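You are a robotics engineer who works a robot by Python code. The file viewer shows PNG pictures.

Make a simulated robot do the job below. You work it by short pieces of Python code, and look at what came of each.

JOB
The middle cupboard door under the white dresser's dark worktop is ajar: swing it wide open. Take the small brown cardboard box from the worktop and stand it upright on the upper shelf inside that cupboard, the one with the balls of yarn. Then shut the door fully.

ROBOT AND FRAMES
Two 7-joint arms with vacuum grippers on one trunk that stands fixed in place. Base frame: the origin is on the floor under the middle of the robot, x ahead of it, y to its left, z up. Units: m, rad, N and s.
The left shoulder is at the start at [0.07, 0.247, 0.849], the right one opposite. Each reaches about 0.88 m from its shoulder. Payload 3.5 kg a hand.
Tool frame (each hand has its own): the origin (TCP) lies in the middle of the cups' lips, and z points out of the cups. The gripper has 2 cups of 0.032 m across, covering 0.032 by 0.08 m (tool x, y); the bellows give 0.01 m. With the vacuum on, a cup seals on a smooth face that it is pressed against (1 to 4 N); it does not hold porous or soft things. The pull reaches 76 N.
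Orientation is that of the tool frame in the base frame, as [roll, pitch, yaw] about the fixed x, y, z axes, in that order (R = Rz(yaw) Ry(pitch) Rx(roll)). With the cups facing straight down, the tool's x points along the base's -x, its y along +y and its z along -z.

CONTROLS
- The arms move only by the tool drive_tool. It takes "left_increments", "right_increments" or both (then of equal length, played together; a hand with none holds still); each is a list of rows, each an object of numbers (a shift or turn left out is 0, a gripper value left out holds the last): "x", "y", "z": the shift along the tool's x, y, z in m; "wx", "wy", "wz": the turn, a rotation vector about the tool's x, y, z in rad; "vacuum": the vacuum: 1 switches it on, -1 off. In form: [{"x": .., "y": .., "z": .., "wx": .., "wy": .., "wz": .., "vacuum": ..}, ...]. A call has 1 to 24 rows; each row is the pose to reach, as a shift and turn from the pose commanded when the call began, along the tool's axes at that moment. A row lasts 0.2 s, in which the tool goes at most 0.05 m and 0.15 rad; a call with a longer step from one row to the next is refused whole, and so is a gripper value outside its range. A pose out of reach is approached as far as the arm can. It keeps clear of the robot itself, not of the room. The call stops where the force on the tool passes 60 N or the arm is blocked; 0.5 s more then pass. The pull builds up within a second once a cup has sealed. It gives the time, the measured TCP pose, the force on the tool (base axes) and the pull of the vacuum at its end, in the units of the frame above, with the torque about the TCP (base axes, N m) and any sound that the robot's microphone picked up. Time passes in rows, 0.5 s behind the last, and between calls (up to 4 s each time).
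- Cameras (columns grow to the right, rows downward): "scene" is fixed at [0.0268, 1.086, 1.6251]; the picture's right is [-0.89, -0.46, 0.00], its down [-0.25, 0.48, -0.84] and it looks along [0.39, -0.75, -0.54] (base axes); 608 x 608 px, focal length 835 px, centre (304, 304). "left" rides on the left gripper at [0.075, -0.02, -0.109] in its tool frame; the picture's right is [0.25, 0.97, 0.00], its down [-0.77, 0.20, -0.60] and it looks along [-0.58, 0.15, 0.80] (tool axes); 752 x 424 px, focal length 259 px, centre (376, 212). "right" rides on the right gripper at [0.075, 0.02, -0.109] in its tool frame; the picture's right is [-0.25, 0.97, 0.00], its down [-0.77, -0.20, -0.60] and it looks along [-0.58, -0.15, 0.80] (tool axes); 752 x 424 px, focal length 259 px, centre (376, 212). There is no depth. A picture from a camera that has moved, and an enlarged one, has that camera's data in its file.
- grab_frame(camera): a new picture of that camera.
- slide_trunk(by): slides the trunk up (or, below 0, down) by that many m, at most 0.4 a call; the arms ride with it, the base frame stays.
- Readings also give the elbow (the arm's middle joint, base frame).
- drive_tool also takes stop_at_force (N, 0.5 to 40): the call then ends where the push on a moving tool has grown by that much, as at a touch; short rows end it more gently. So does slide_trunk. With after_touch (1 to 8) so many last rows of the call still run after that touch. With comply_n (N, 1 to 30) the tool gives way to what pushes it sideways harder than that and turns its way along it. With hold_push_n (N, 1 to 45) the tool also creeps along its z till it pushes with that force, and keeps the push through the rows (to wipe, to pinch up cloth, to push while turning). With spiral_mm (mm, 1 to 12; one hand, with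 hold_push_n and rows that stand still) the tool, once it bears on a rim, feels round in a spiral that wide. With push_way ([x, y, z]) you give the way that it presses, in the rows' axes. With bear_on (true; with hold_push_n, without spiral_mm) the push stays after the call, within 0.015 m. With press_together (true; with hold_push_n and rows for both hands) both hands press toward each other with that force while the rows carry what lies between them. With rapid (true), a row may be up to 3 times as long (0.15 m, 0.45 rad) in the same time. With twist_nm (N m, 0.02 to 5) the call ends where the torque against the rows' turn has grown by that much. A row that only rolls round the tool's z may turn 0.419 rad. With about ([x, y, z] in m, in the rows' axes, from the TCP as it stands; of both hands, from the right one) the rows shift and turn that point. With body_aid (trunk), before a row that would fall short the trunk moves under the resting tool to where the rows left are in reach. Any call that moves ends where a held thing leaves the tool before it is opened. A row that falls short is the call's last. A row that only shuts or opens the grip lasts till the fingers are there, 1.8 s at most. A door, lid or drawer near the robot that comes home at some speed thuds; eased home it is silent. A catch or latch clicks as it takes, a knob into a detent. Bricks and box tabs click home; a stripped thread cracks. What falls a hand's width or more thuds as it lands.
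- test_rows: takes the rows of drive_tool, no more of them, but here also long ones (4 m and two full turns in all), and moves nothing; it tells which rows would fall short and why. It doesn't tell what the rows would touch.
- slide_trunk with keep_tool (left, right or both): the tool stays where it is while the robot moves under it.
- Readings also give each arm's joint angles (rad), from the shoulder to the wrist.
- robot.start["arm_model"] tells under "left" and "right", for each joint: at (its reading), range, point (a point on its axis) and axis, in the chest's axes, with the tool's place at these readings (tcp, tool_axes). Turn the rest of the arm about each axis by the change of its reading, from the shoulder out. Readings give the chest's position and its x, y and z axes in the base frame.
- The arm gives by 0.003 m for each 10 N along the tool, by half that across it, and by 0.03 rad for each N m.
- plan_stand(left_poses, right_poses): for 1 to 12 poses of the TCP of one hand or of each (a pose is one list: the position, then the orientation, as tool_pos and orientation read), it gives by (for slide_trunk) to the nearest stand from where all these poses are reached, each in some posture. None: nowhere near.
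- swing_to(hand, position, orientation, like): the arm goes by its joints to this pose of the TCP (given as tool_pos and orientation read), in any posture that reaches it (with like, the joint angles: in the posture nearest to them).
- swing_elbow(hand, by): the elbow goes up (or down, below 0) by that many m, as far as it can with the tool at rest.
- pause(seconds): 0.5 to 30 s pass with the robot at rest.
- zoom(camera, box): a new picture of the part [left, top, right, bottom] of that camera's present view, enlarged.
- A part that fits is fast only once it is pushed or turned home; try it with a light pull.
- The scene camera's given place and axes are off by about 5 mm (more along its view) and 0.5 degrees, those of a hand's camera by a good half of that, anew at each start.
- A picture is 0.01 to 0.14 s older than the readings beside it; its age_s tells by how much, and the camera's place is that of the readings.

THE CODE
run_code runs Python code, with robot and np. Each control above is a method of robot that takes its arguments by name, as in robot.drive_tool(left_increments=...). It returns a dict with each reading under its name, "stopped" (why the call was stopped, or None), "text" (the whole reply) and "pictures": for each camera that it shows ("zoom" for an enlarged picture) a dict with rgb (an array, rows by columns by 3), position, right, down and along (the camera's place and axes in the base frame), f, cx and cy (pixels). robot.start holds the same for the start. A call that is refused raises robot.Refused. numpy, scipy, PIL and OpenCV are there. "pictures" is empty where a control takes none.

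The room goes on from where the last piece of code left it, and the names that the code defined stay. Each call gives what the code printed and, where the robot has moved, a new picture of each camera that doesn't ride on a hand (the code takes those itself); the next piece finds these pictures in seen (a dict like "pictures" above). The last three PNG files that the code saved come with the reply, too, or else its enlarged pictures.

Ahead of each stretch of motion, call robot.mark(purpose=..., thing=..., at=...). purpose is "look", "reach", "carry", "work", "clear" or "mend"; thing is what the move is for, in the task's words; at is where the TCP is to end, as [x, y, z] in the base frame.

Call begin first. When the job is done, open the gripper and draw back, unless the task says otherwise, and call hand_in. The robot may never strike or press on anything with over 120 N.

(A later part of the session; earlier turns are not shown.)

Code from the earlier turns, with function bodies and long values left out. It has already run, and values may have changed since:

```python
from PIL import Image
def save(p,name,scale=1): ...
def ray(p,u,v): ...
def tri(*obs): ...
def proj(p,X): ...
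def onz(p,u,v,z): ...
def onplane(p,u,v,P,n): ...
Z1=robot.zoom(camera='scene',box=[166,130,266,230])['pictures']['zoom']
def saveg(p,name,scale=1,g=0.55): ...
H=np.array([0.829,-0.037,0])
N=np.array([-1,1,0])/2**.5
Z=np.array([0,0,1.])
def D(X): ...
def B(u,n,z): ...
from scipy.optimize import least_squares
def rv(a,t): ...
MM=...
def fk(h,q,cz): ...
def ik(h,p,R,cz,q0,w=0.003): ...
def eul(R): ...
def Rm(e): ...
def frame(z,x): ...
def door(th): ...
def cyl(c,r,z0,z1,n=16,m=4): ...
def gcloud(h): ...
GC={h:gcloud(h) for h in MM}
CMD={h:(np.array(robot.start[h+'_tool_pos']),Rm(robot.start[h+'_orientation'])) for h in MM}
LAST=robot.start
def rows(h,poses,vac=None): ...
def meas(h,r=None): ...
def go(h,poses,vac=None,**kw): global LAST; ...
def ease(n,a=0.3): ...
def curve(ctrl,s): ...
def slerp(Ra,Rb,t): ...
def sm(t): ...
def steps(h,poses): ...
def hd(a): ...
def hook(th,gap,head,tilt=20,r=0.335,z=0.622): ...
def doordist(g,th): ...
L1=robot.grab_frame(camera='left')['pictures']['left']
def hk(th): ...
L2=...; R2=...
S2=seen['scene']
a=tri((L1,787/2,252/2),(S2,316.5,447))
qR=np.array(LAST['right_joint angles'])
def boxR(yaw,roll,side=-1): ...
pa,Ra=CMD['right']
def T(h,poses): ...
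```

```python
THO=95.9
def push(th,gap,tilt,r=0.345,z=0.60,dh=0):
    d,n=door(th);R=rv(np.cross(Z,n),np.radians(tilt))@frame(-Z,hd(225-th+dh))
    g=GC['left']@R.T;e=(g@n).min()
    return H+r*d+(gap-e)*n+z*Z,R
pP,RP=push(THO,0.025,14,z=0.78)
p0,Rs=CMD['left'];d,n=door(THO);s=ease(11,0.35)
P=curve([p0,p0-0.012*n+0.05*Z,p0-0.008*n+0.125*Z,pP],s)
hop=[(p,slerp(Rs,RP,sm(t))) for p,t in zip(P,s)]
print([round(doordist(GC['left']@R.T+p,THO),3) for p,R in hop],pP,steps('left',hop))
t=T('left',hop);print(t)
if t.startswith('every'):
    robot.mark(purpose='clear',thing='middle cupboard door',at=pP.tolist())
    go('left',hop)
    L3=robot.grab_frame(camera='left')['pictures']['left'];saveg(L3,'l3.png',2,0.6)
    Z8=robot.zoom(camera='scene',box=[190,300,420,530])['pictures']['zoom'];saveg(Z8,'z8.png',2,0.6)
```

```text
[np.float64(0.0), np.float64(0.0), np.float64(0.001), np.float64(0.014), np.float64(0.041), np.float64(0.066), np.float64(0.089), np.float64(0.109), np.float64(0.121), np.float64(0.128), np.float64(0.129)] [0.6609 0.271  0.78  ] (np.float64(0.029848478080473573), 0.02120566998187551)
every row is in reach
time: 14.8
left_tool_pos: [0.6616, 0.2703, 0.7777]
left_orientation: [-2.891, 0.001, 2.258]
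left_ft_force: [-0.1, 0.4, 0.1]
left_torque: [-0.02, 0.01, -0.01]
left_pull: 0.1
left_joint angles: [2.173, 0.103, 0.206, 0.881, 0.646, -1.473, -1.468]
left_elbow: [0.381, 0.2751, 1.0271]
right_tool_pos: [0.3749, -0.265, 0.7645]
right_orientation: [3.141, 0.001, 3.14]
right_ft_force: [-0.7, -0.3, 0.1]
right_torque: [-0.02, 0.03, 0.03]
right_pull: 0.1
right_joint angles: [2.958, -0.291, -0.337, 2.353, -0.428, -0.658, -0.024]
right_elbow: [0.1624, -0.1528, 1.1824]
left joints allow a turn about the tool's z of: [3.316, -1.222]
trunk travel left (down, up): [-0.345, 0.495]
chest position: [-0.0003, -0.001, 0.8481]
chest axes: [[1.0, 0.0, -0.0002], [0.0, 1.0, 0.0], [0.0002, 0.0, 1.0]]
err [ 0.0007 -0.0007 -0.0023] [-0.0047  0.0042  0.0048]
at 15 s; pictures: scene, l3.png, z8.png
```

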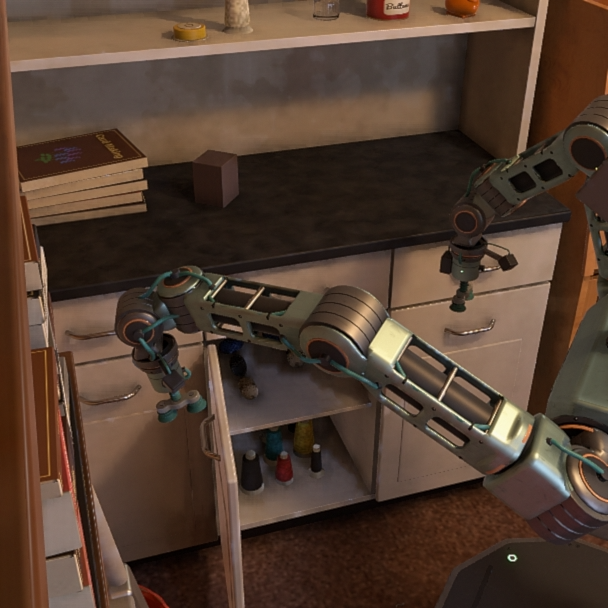

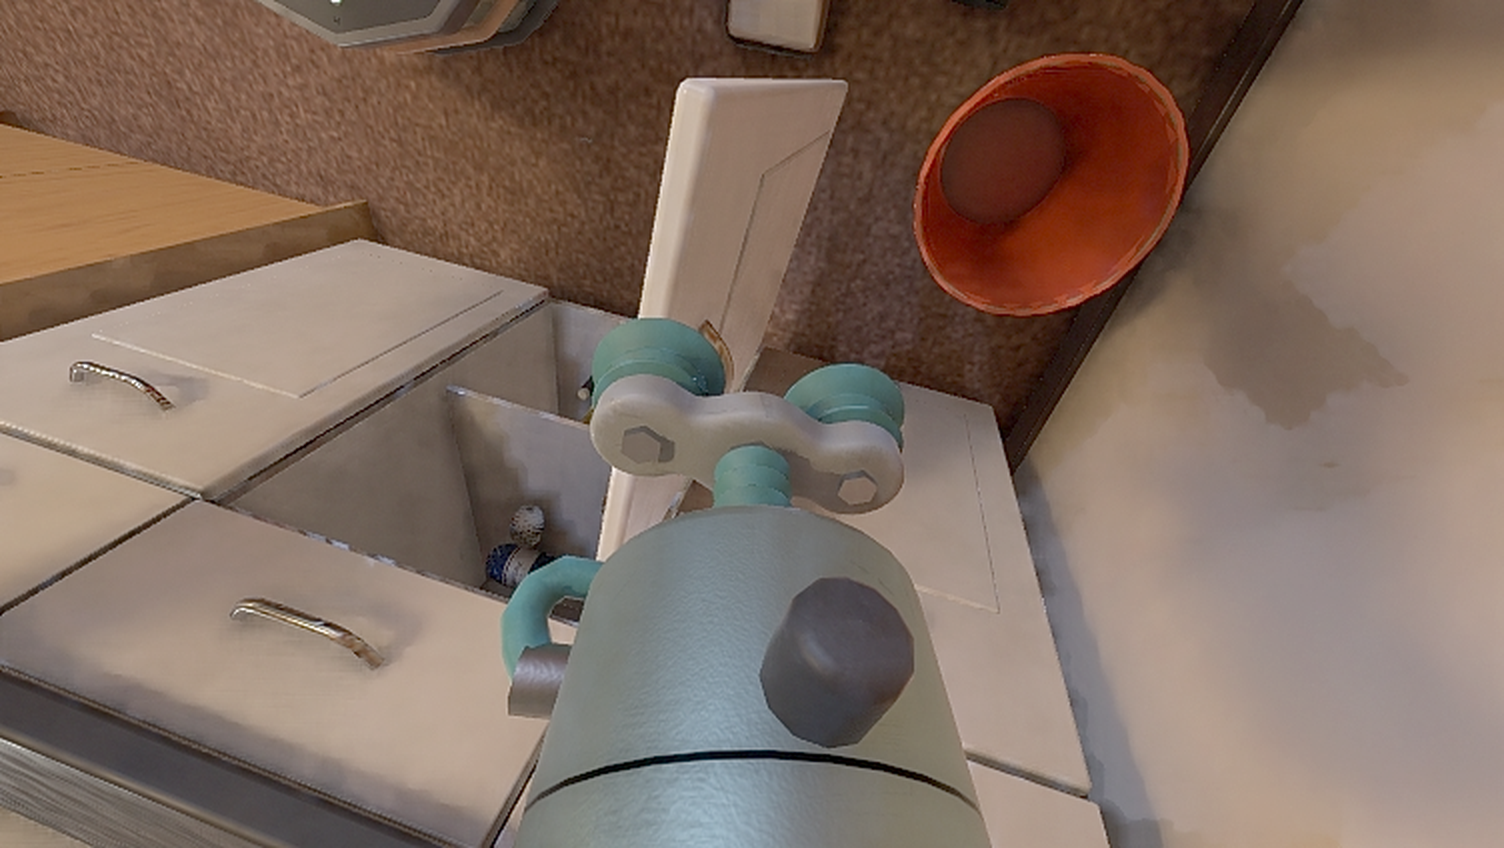

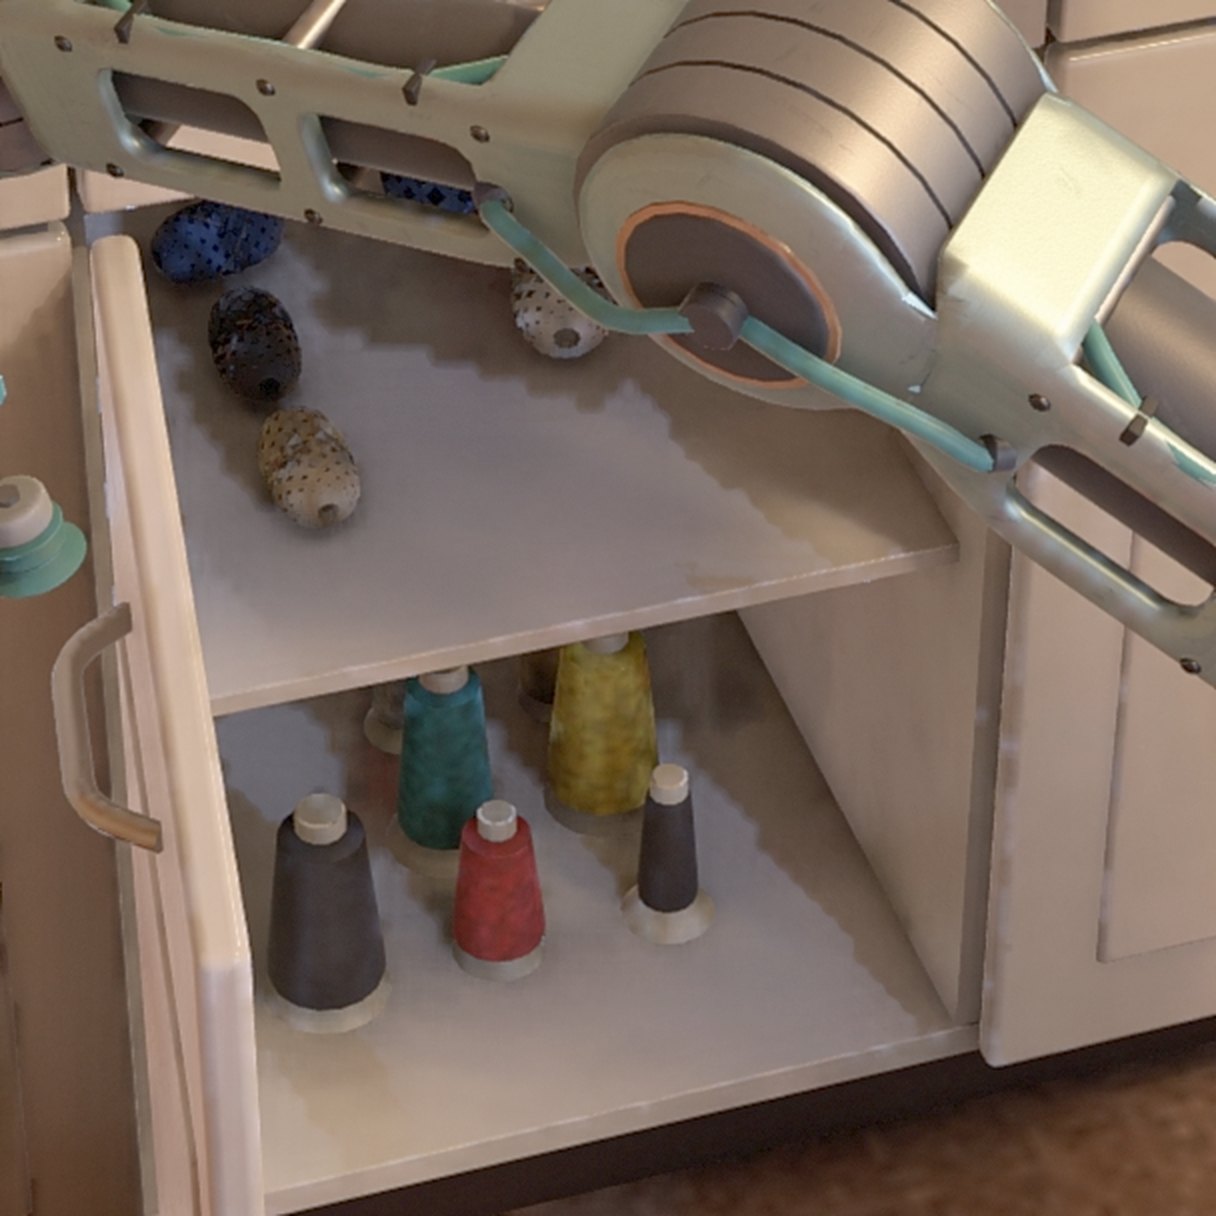

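```python
a=tri((L1,708/2,176/2),(L2,476/2,477/2),(L3,447/2,390/2),(Z8,958/2,543/2));print('shelf front right',a,D(a[0]))
for nm,q in {'edge l':(213,697),'edge r':(958,543)}.items(): print(nm,D(onz(Z8,q[0]/2,q[1]/2,0.38)))
for nm,q in {'beige':(310,467),'beige tip':(330,510),'dark':(255,345),'white':(560,305),'white tip':(567,340)}.items(): print(nm,D(onz(Z8,q[0]/2,q[1]/2,0.40)))
print('door',D(onz(L3,712/2,85/2,0.66)),D(onz(Z8,202/2,960/2,0.66)))
print('worktop edge L3',[D(onplane(L3,u/2,v/2,B(0,0.022,0),N)) for u,v in [(0,737),(215,846),(0,668)]])
pa,Ra=CMD['right'];dz=0.10
pa2=pa+dz*Z
pPre=np.array([0.775,-0.302,0.915]);RPre=boxR(5,25,1)
s=ease(22,0.3)
P=curve([pa2,pa2+[0.12,-0.01,0.03],pPre-0.17*hd(5)+0.02*Z,pPre],s)
sr=np.r_[ease(20,0.2),1,1]
app=[(p,slerp(Ra,RPre,t)) for p,t in zip(P,sr)]
def topdist(g):
    q=np.c_[(g-H)@N,g[:,2]];return np.linalg.norm(np.maximum(0,q-[0.028,0.85]),axis=1).min()
print([round(float(topdist(GC['right']@R.T+p)),3) for p,R in app])
tst=[(p-dz*Z,R) for p,R in app]
print(steps('right',tst),T('right',tst))
```

```text
shelf front right (array([ 0.5853, -0.3435,  0.3741]), [0.0074, 0.003, 0.0023, 0.0065]) [ 0.3891 -0.0444  0.3741]
edge l [ 0.045  -0.0443  0.38  ]
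edge r [ 0.383  -0.0446  0.38  ]
beige [ 0.1174 -0.1588  0.4   ]
beige tip [ 0.1182 -0.1267  0.4   ]
dark [ 0.1157 -0.2546  0.4   ]
white [ 0.2595 -0.2419  0.4   ]
white tip [ 0.2545 -0.2147  0.4   ]
door [-0.0429  0.3972  0.66  ] [-0.0471  0.3882  0.66  ]
worktop edge L3 [array([0.2883, 0.022 , 0.8467]), array([0.1323, 0.022 , 0.8537]), array([0.3361, 0.022 , 0.8195])]
[0.099, 0.096, 0.09, 0.08, 0.067, 0.053, 0.039, 0.03, 0.025, 0.026, 0.028, 0.03, 0.031, 0.032, 0.032, 0.032, 0.031, 0.03, 0.026, 0.024, 0.023, 0.023]
(np.float64(0.025350638963620185), 0.1400842133396525) every row is in reach
at 15 s; pictures: scene
```

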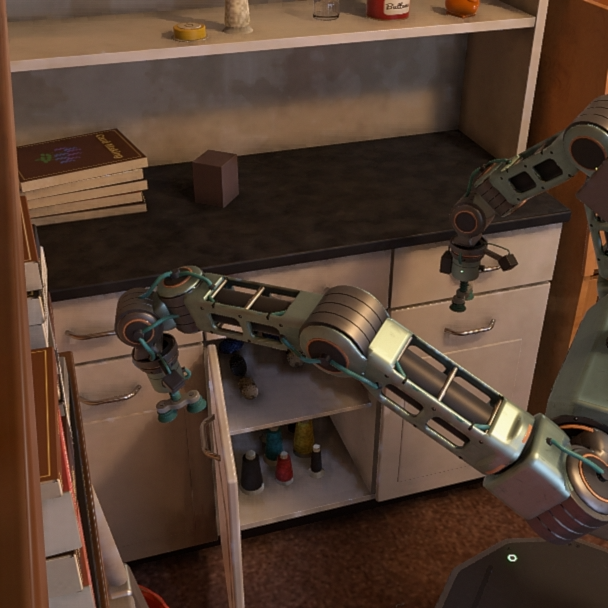

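```python
def trunk(by,**kw):
    global LAST
    z0=LAST['chest position'][2];r=robot.slide_trunk(by=by,**kw);LAST=r;print(r['text'])
    for h in MM:
        if kw.get('keep_tool') in (h,'both'): CMD[h]=meas(h)
        else: CMD[h]=(CMD[h][0]+(r['chest position'][2]-z0)*Z,CMD[h][1])
    return r
pPre=np.array([0.80,-0.299,0.922])
P=curve([pa2,pa2+[0.115,-0.01,0.05],pPre-0.19*hd(5)+0.025*Z,pPre],s)
app=[(p,slerp(Ra,RPre,t)) for p,t in zip(P,sr)]
print([round(float(topdist(GC['right']@R.T+p)),3) for p,R in app])
t=T('right',[(p-dz*Z,R) for p,R in app]);print(t)
if t.startswith('every'):
    robot.mark(purpose='reach',thing='small brown cardboard box',at=[0.915,-0.288,0.90])
    trunk(dz)
    t=T('right',app);print(t)
    if t.startswith('every'):
        go('right',app)
        R4=robot.grab_frame(camera='right')['pictures']['right'];saveg(R4,'r4.png',2,0.6)
```

```text
[0.099, 0.096, 0.09, 0.081, 0.069, 0.056, 0.046, 0.04, 0.038, 0.04, 0.042, 0.043, 0.043, 0.043, 0.042, 0.041, 0.039, 0.038, 0.033, 0.031, 0.03, 0.03]
every row is in reach
time: 16.6
left_tool_pos: [0.6615, 0.2691, 0.8763]
left_orientation: [-2.891, 0.001, 2.258]
left_ft_force: [0.1, -0.1, -0.3]
left_torque: [0.01, -0.02, 0.03]
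left_pull: 0.1
left_joint angles: [2.161, 0.098, 0.215, 0.862, 0.703, -1.477, -1.518]
left_elbow: [0.3812, 0.2744, 1.1226]
right_tool_pos: [0.3743, -0.2658, 0.865]
right_orientation: [3.141, 0.001, 3.14]
right_ft_force: [0.0, 0.9, 0.2]
right_torque: [-0.02, -0.01, 0.01]
right_pull: 0.1
right_joint angles: [2.953, -0.291, -0.337, 2.353, -0.428, -0.654, -0.024]
right_elbow: [0.1636, -0.1568, 1.2827]
trunk travel left (down, up): [-0.445, 0.395]
chest position: [0.0004, 0.0014, 0.9497]
chest axes: [[1.0, 0.0, -0.0004], [0.0, 1.0, -0.0001], [0.0004, 0.0001, 1.0]]
every row is in reach
time: 21.2
left_tool_pos: [0.6615, 0.2705, 0.8781]
left_orientation: [-2.891, 0.001, 2.258]
left_ft_force: [0.6, 0.5, 0.2]
left_torque: [0.01, -0.01, -0.03]
left_pull: 0.0
left_joint angles: [2.161, 0.098, 0.213, 0.86, 0.702, -1.478, -1.518]
left_elbow: [0.3812, 0.2744, 1.1226]
right_tool_pos: [0.8013, -0.2989, 0.922]
right_orientation: [1.571, -0.437, 1.66]
right_ft_force: [0.0, 0.0, -0.6]
right_torque: [0.0, -0.03, -0.01]
right_pull: 0.0
right_joint angles: [2.204, 0.412, 0.222, 1.496, -0.353, 0.705, 1.335]
right_elbow: [0.3539, -0.3835, 1.1183]
right joints allow a turn about the tool's z of: [3.142, -2.618]
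trunk travel left (down, up): [-0.445, 0.395]
chest position: [0.0001, 0.0013, 0.9492]
chest axes: [[1.0, 0.0, -0.0002], [0.0, 1.0, -0.0001], [0.0002, 0.0001, 1.0]]
err [0.0013 0.0001 0.    ] [0.0006 0.0002 0.002 ]
at 21 s; pictures: scene, r4.png
```

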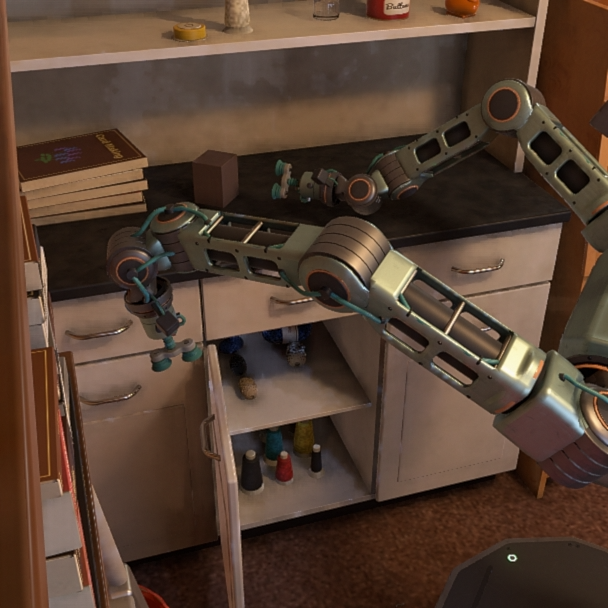

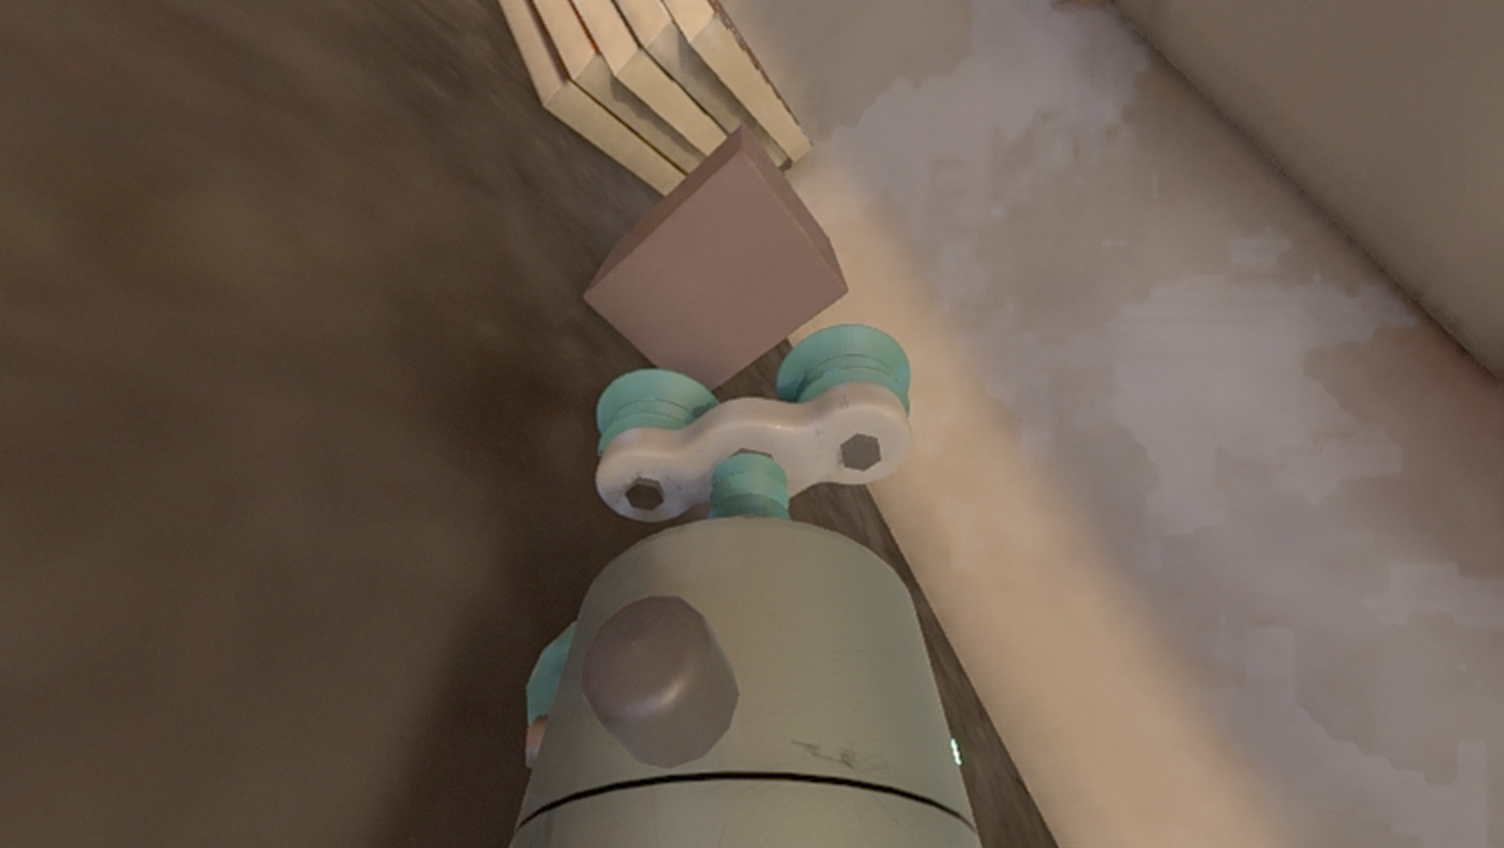

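```python
Z9=robot.zoom(camera='right',box=[220,55,520,225])['pictures']['zoom'];saveg(Z9,'z9.png',2,0.6)
Z10=robot.zoom(camera='scene',box=[250,100,430,280])['pictures']['zoom'];saveg(Z10,'z10.png',2,0.6)
Z11=robot.zoom(camera='scene',box=[210,290,390,470])['pictures']['zoom'];saveg(Z11,'z11.png',2,0.6)
for nm,a,b in [('TL',(336,224),(743,146)),('TR',(431,148),(849,289)),('BL',(350,473),(583,297)),('TLback',(161,194),(742,123))]:
    print(nm,tri((Z1,*a),(R4,b[0]/2,b[1]/2)))
p,R=meas('right')
for sy in (.024,-.024): print(proj(Z10,p+R@[0,sy,0])*2,proj(Z9,p+R@[0,sy,0])*2,proj(Z9,p+R@[0.016,sy,0])*2)
```

```text
TL (array([ 0.9129, -0.253 ,  0.9439]), [0.0021, 0.0021])
TR (array([ 0.9205, -0.3279,  0.943 ]), [0.0027, 0.0027])
BL (array([ 0.9142, -0.2542,  0.848 ]), [0.0001, 0.0001])
TLback (array([ 0.9795, -0.2468,  0.9432]), [0.0013, 0.0013])
[214.8314 446.7741] [1014.9468  685.6746] [990.0529 547.6121]
[190.1926 604.3806] [570.1351 780.8335] [514.5198 657.4233]
at 21 s; pictures: z9.png, z10.png, z11.png
```

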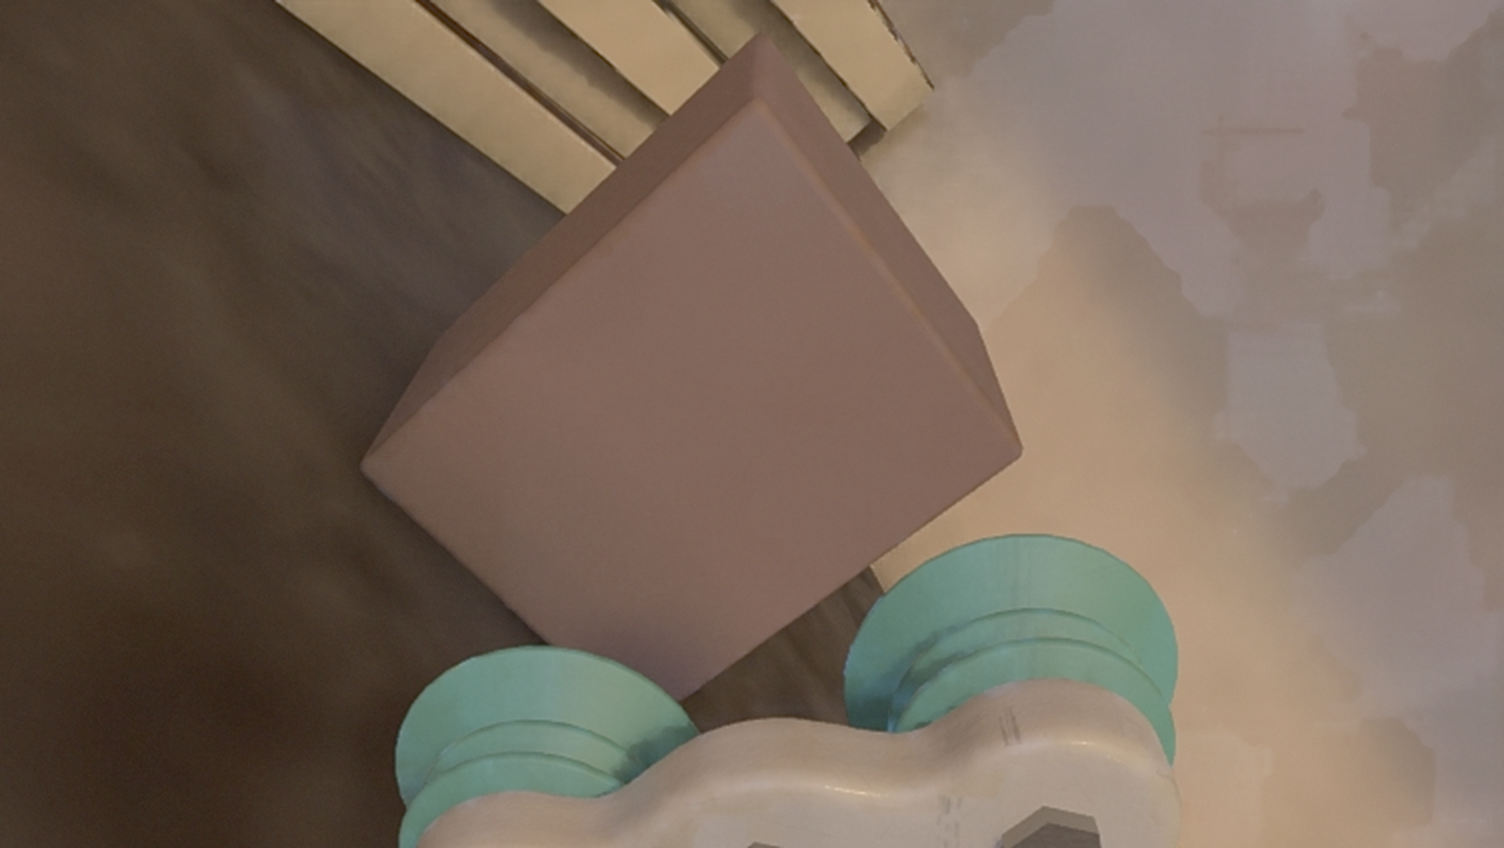

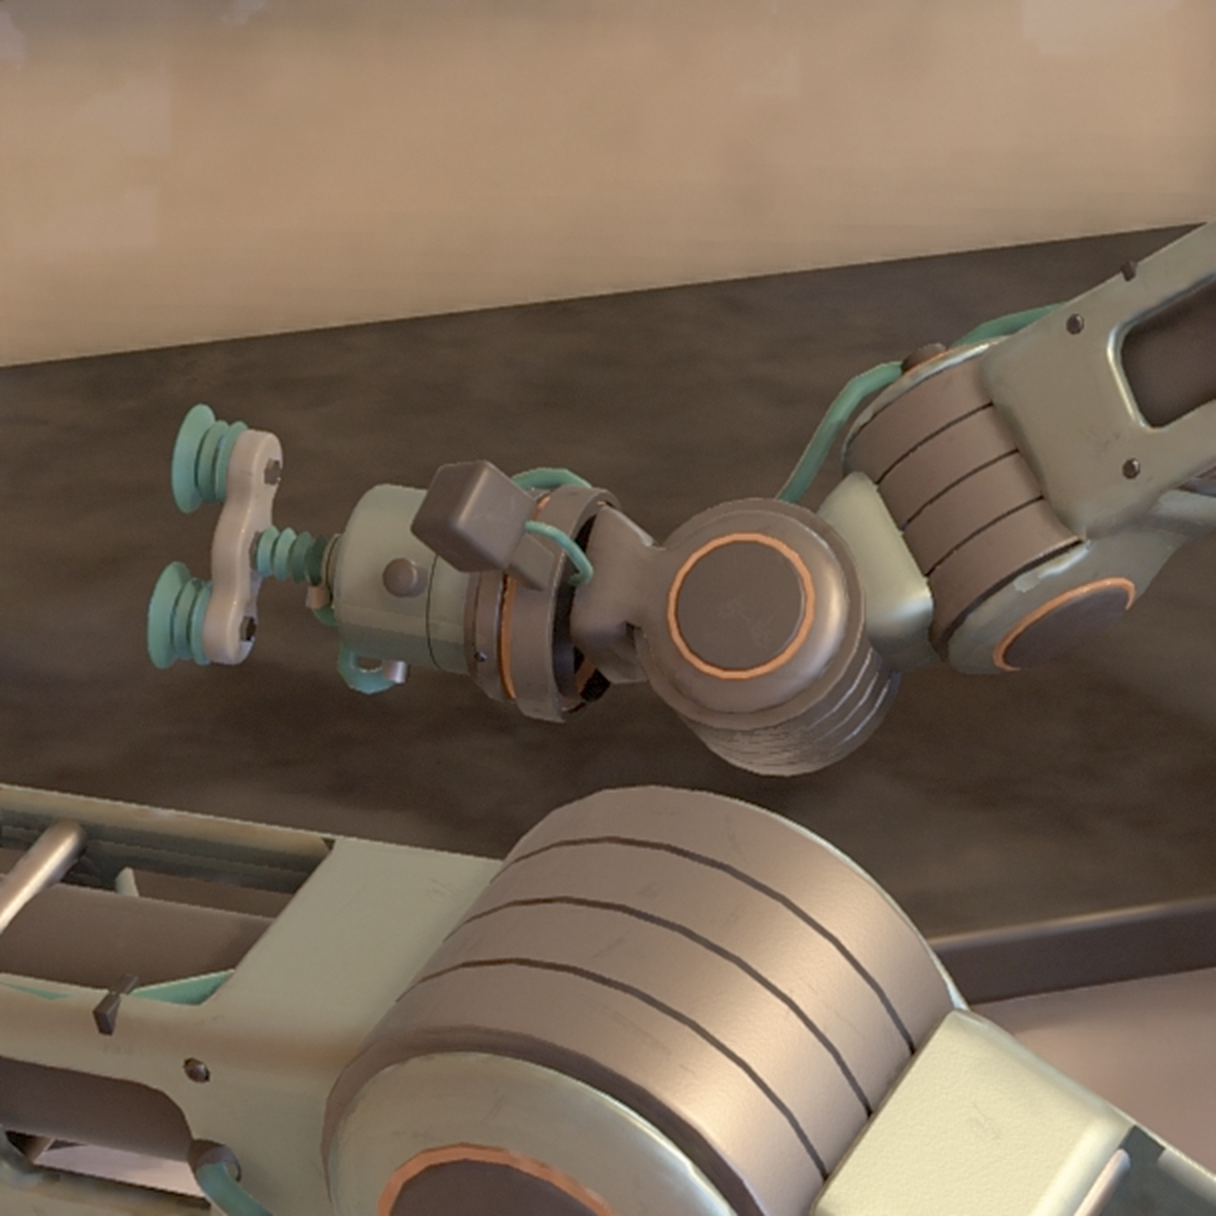

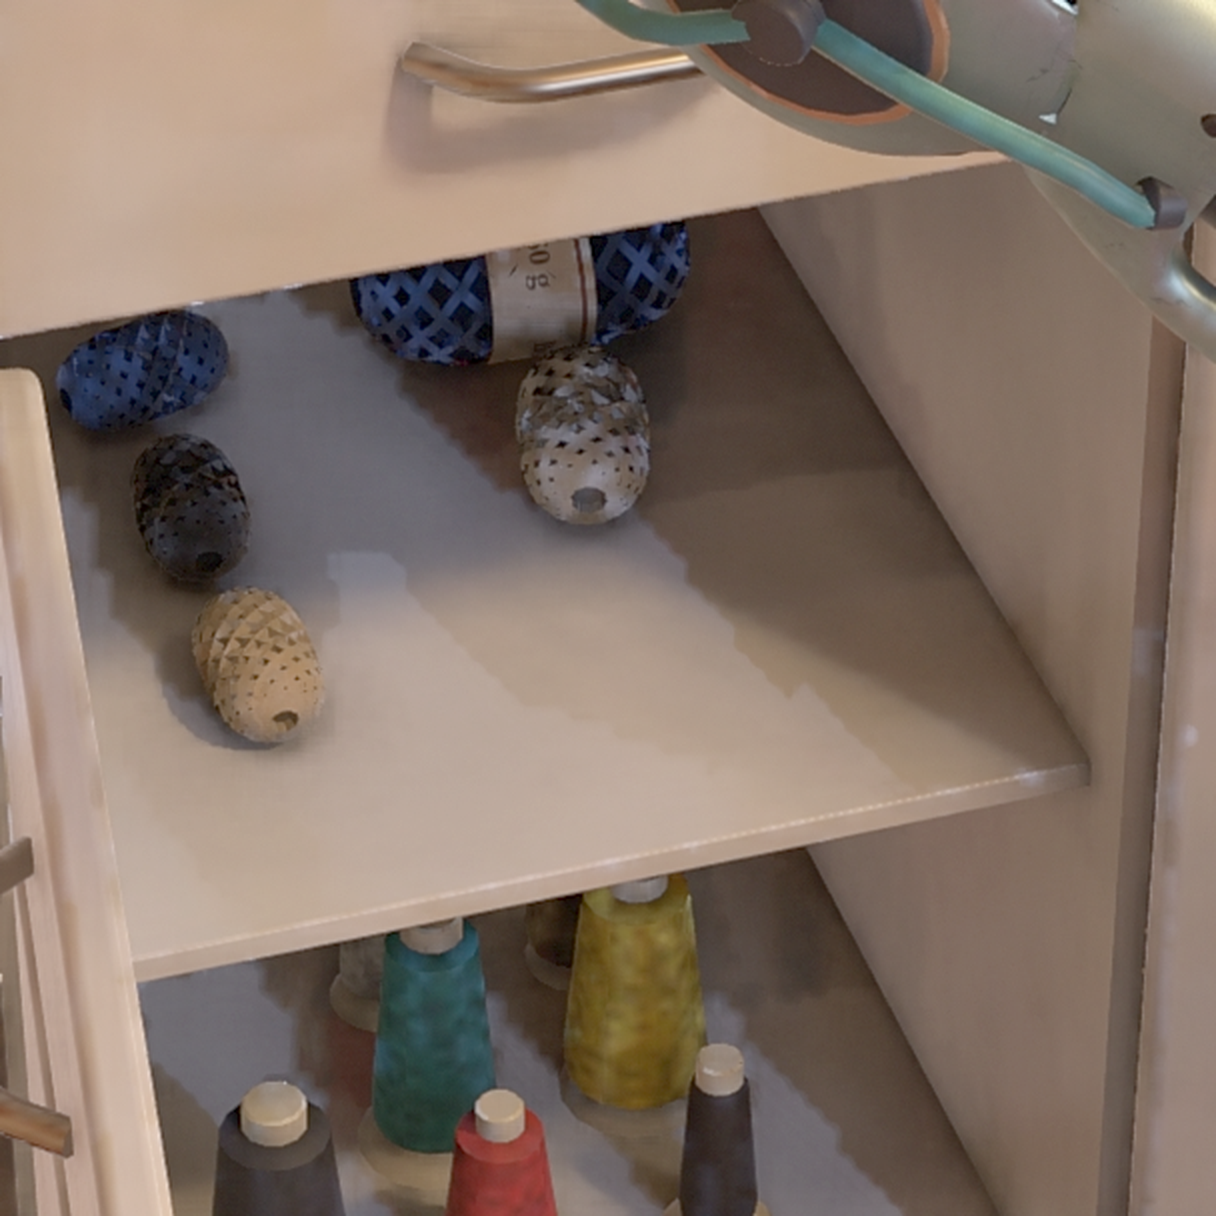

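```python
def corr(p):
    q=dict(p);k=p['f']/Z10['f'];q['cx']=p['cx']-11.2*k;q['cy']=p['cy']+5.5*k;return q
Z1c=corr(Z1)
def boxpts(x):
    c=np.array([x[0],x[1],0]);f=hd(x[2]);l=np.cross(Z,f);w,dp,z0,z1=x[3:7]
    return {'TL':c+l*w/2+z1*Z,'TR':c-l*w/2+z1*Z,'BL':c+l*w/2+z0*Z,'BR':c-l*w/2+z0*Z,'TLb':c+l*w/2+z1*Z+f*dp,'TRb':c-l*w/2+z1*Z+f*dp,'BLb':c+l*w/2+z0*Z+f*dp}
oS={'TL':(336,224),'TR':(432,148),'BL':(350,473),'BR':(442,388),'TLb':(160,194),'TRb':(257,118),'BLb':(177,439)}
oR={'TL':(757,97),'TR':(1024,453),'BL':(359,467),'TLb':(760,30),'TRb':(977,322),'BLb':(440,337)}
def res(x):
    b=boxpts(x);return np.r_[np.concatenate([(proj(Z1c,b[k])-v)/3. for k,v in oS.items()]),np.concatenate([(proj(Z9,b[k])-np.array(v)/2)/2.8 for k,v in oR.items()])]
sol=least_squares(res,[0.915,-0.29,5,0.074,0.069,0.85,0.943]);BX=sol.x;print(BX,sol.fun.round(1))
q=LAST['right_joint angles'];_,_,Pj,Aj=fk('right',q,0.9492);print(Pj[4],Aj[4],Pj[5],Aj[5])
for L in (0.03,0.035,0.04,0.045,0.05): print(L,proj(corr(Z10),Pj[5]-L*Aj[5])*2,proj(corr(Z10),Pj[5]+L*Aj[5])*2,proj(corr(Z10),Pj[4]+L*Aj[4])*2)
Z11c=corr(Z11)
a=tri((L1,708/2,176/2),(L2,476/2,477/2),(L3,447/2,390/2),(Z11c,1089/2,762/2));print('shelf front right',a,D(a[0]))
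```

```text
[ 0.9086 -0.2907  5.5709  0.0734  0.0679  0.8539  0.946 ] [ 0.5  0.3 -0.1 -0.3  0.3 -0.   0.   0.5 -0.5  0.5  0.1  0.5 -0.   0.8
  0.2 -0.3  0.2 -0.4  0.9 -0.5  0.3 -0.   0.1  0.6  0.3 -0. ]
[ 0.555  -0.3525  0.9617] [-0.6881  0.4143 -0.5957] [ 0.611  -0.316   0.9223] [ 0.0695 -0.7795 -0.6225]
0.03 [753.5651 609.8083] [799.5529 663.4614] [1056.927   589.4728]
0.035 [749.5876 605.1678] [803.2456 667.7697] [1064.7602  603.9101]
0.04 [745.5868 600.5002] [806.9178 672.054 ] [1072.6057  618.3702]
0.045 [741.5626 595.8052] [810.5695 676.3144] [1080.4637  632.8533]
0.05 [737.5146 591.0825] [814.201  680.5511] [1088.3341  647.3592]
shelf front right (array([ 0.584 , -0.3462,  0.3737]), [0.0062, 0.0044, 0.0028, 0.0063]) [ 0.3919 -0.0454  0.3737]
at 21 s; pictures: none, as the robot has not moved
```

```python
def gripR(yaw,roll=33,pitch=3):
    return rv(np.cross(Z,hd(yaw)),np.radians(pitch))@boxR(yaw,roll,1)
YB=5.5;pF=np.array([0.9086,-0.2907,0.9035]);RG=gripR(YB)
p0,Rs=CMD['right'];pN=pF-0.022*hd(YB)+0.001*Z
s=ease(8,0.4);P=curve([p0,pN-0.035*hd(YB)+0.002*Z,pN],s)
go('right',[(p,slerp(Rs,RG,t)) for p,t in zip(P,s)])
q=LAST['right_joint angles'];_,_,Pj,Aj=fk('right',q,LAST['chest position'][2]);print(Pj[4],Aj[4],Pj[5],Aj[5])
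Z12=robot.zoom(camera='right',box=[200,70,550,270])['pictures']['zoom']
Z13=robot.zoom(camera='scene',box=[180,90,380,290])['pictures']['zoom'];saveg(Z13,'z13.png',2,0.6)
import cv2
im=((Z12['rgb']/255.)**0.6*255).astype(np.uint8);im=cv2.resize(im,None,fx=2,fy=2)
for k,v in boxpts(BX).items(): cv2.circle(im,tuple((proj(Z12,v)*2).astype(int).tolist()),4,(255,255,0),-1)
for sy in (.024,-.024):
    for a in np.linspace(0,6.28,30): cv2.circle(im,tuple((proj(Z12,pF+RG@[.016*np.cos(a),sy+.016*np.sin(a),0])*2).astype(int).tolist()),2,(255,0,0),-1)
Image.fromarray(im).save('z12.png')
```

```text
time: 23.3
left_tool_pos: [0.6615, 0.2705, 0.8781]
left_orientation: [-2.891, 0.001, 2.258]
left_ft_force: [-0.7, 0.4, -0.1]
left_torque: [-0.02, -0.06, 0.0]
left_pull: 0.2
left_joint angles: [2.162, 0.098, 0.213, 0.86, 0.702, -1.478, -1.518]
left_elbow: [0.3812, 0.2744, 1.1226]
right_tool_pos: [0.8861, -0.2918, 0.9022]
right_orientation: [1.637, -0.572, 1.632]
right_ft_force: [0.7, -0.3, 1.0]
right_torque: [0.04, -0.03, -0.01]
right_pull: 0.1
right_joint angles: [1.96, 0.337, 0.38, 1.025, -0.223, 0.428, 1.548]
right_elbow: [0.3971, -0.354, 1.0499]
right joints allow a turn about the tool's z of: [3.142, -6.283]
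trunk travel left (down, up): [-0.445, 0.395]
chest position: [0.0001, 0.0013, 0.9492]
chest axes: [[1.0, 0.0, -0.0001], [0.0, 1.0, 0.0], [0.0001, 0.0, 1.0]]
err [-0.0006  0.001  -0.0023] [-0.0033  0.003   0.0012]
[ 0.63   -0.3357  0.9445] [-0.5044  0.4643 -0.728 ] [ 0.6969 -0.311   0.9139] [ 0.0487 -0.8265 -0.5608]
at 23 s; pictures: scene, z13.png, z12.png
```

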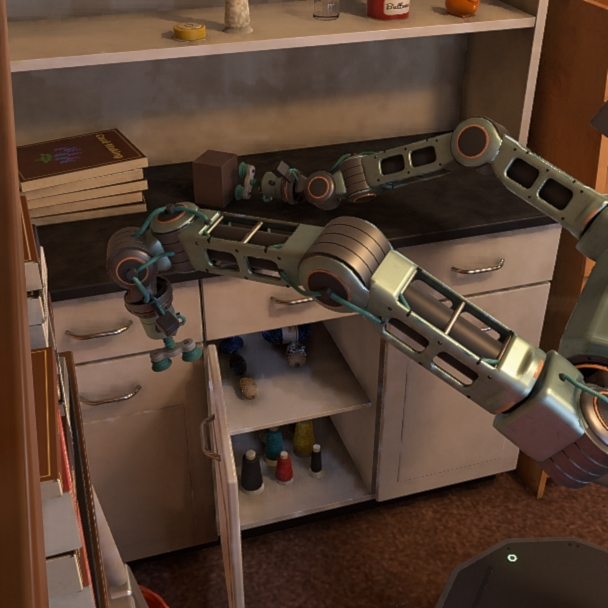

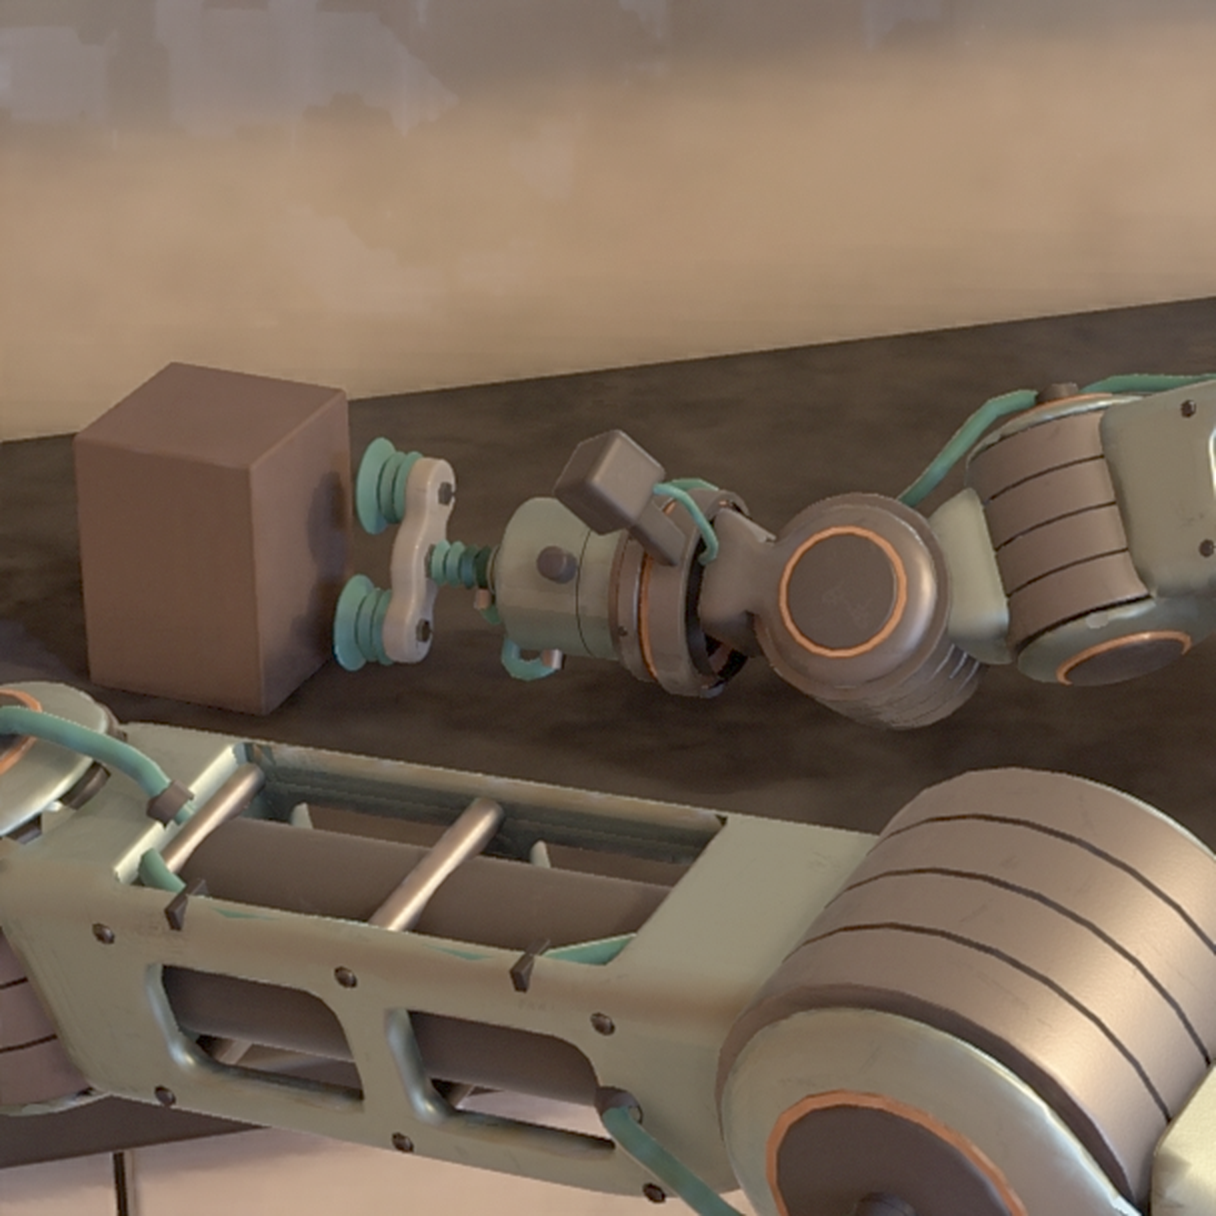

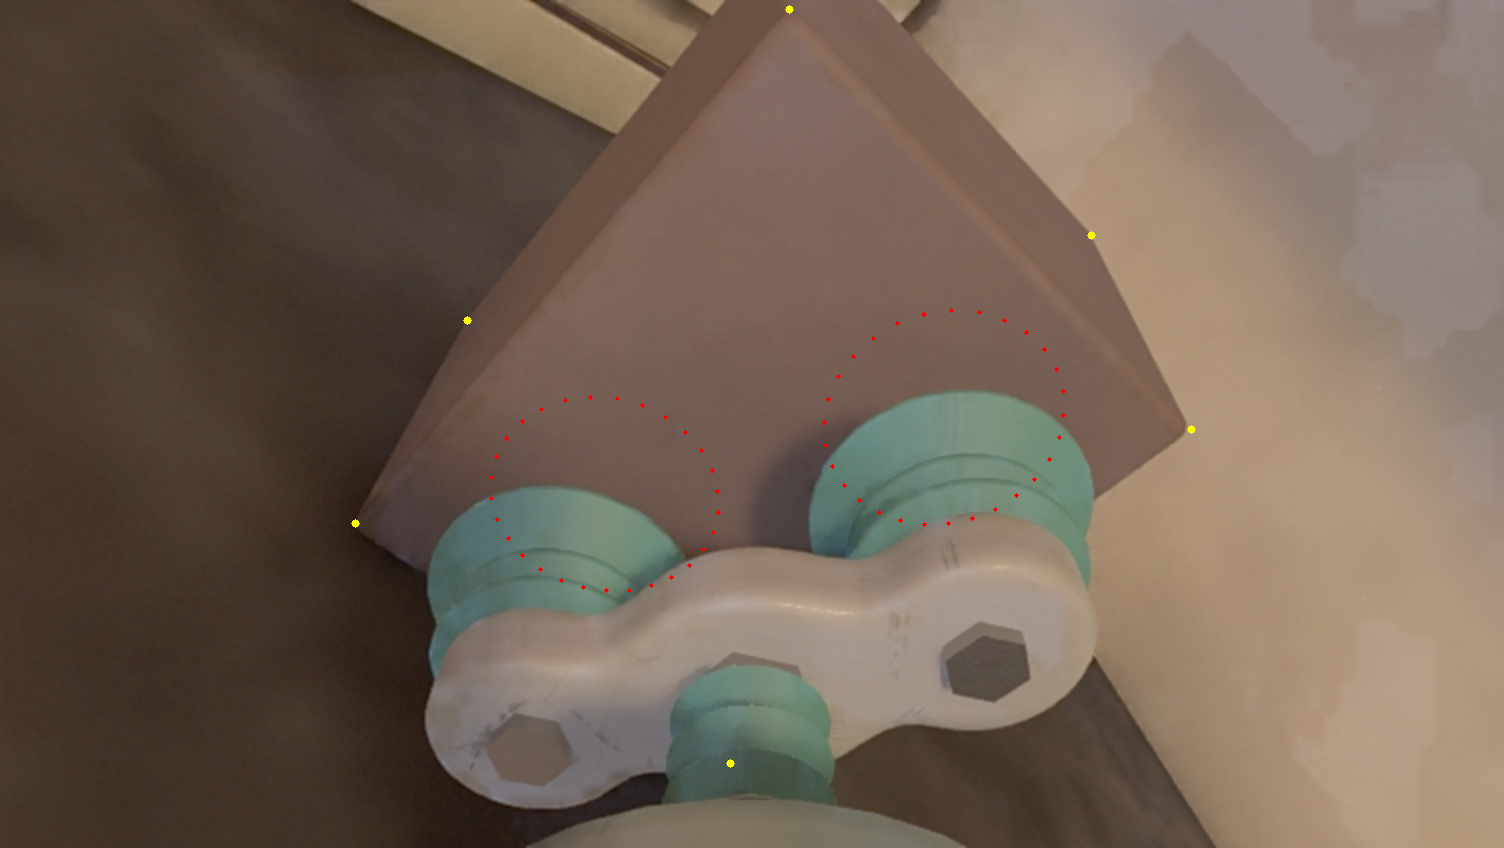

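```python
ds=[0.004,0.010,0.016,0.021,0.0255,0.029,0.030,0.030]
go('right',[(pN+x*hd(YB),RG) for x in ds],vac={0:1})
Z14=robot.zoom(camera='right',box=[180,40,580,270])['pictures']['zoom'];saveg(Z14,'z14.png',2,0.6)
Z15=robot.zoom(camera='scene',box=[175,120,295,240])['pictures']['zoom'];saveg(Z15,'z15.png',1.5,0.6)
```

```text
time: 25.0
left_tool_pos: [0.6612, 0.2703, 0.8784]
left_orientation: [-2.894, 0.002, 2.258]
left_ft_force: [0.1, -0.5, -0.1]
left_torque: [0.03, 0.0, 0.0]
left_pull: 0.1
left_joint angles: [2.162, 0.098, 0.213, 0.86, 0.702, -1.478, -1.518]
left_elbow: [0.3812, 0.2744, 1.1226]
right_tool_pos: [0.9151, -0.2891, 0.9036]
right_orientation: [1.635, -0.574, 1.633]
right_ft_force: [-0.4, -0.5, -0.4]
right_torque: [0.03, -0.03, 0.02]
right_pull: 75.0
right_joint angles: [1.857, 0.279, 0.414, 0.794, -0.201, 0.314, 1.587]
right_elbow: [0.4112, -0.3343, 1.0213]
right joints allow a turn about the tool's z of: [3.142, -6.283]
trunk travel left (down, up): [-0.445, 0.395]
chest position: [-0.0001, 0.0012, 0.9492]
chest axes: [[1.0, 0.0, 0.0001], [0.0, 1.0, 0.0002], [-0.0001, -0.0002, 1.0]]
err [-0.0015  0.0008 -0.0009] [-0.0012  0.0014  0.0012]
at 25 s; pictures: scene, z14.png, z15.png
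```

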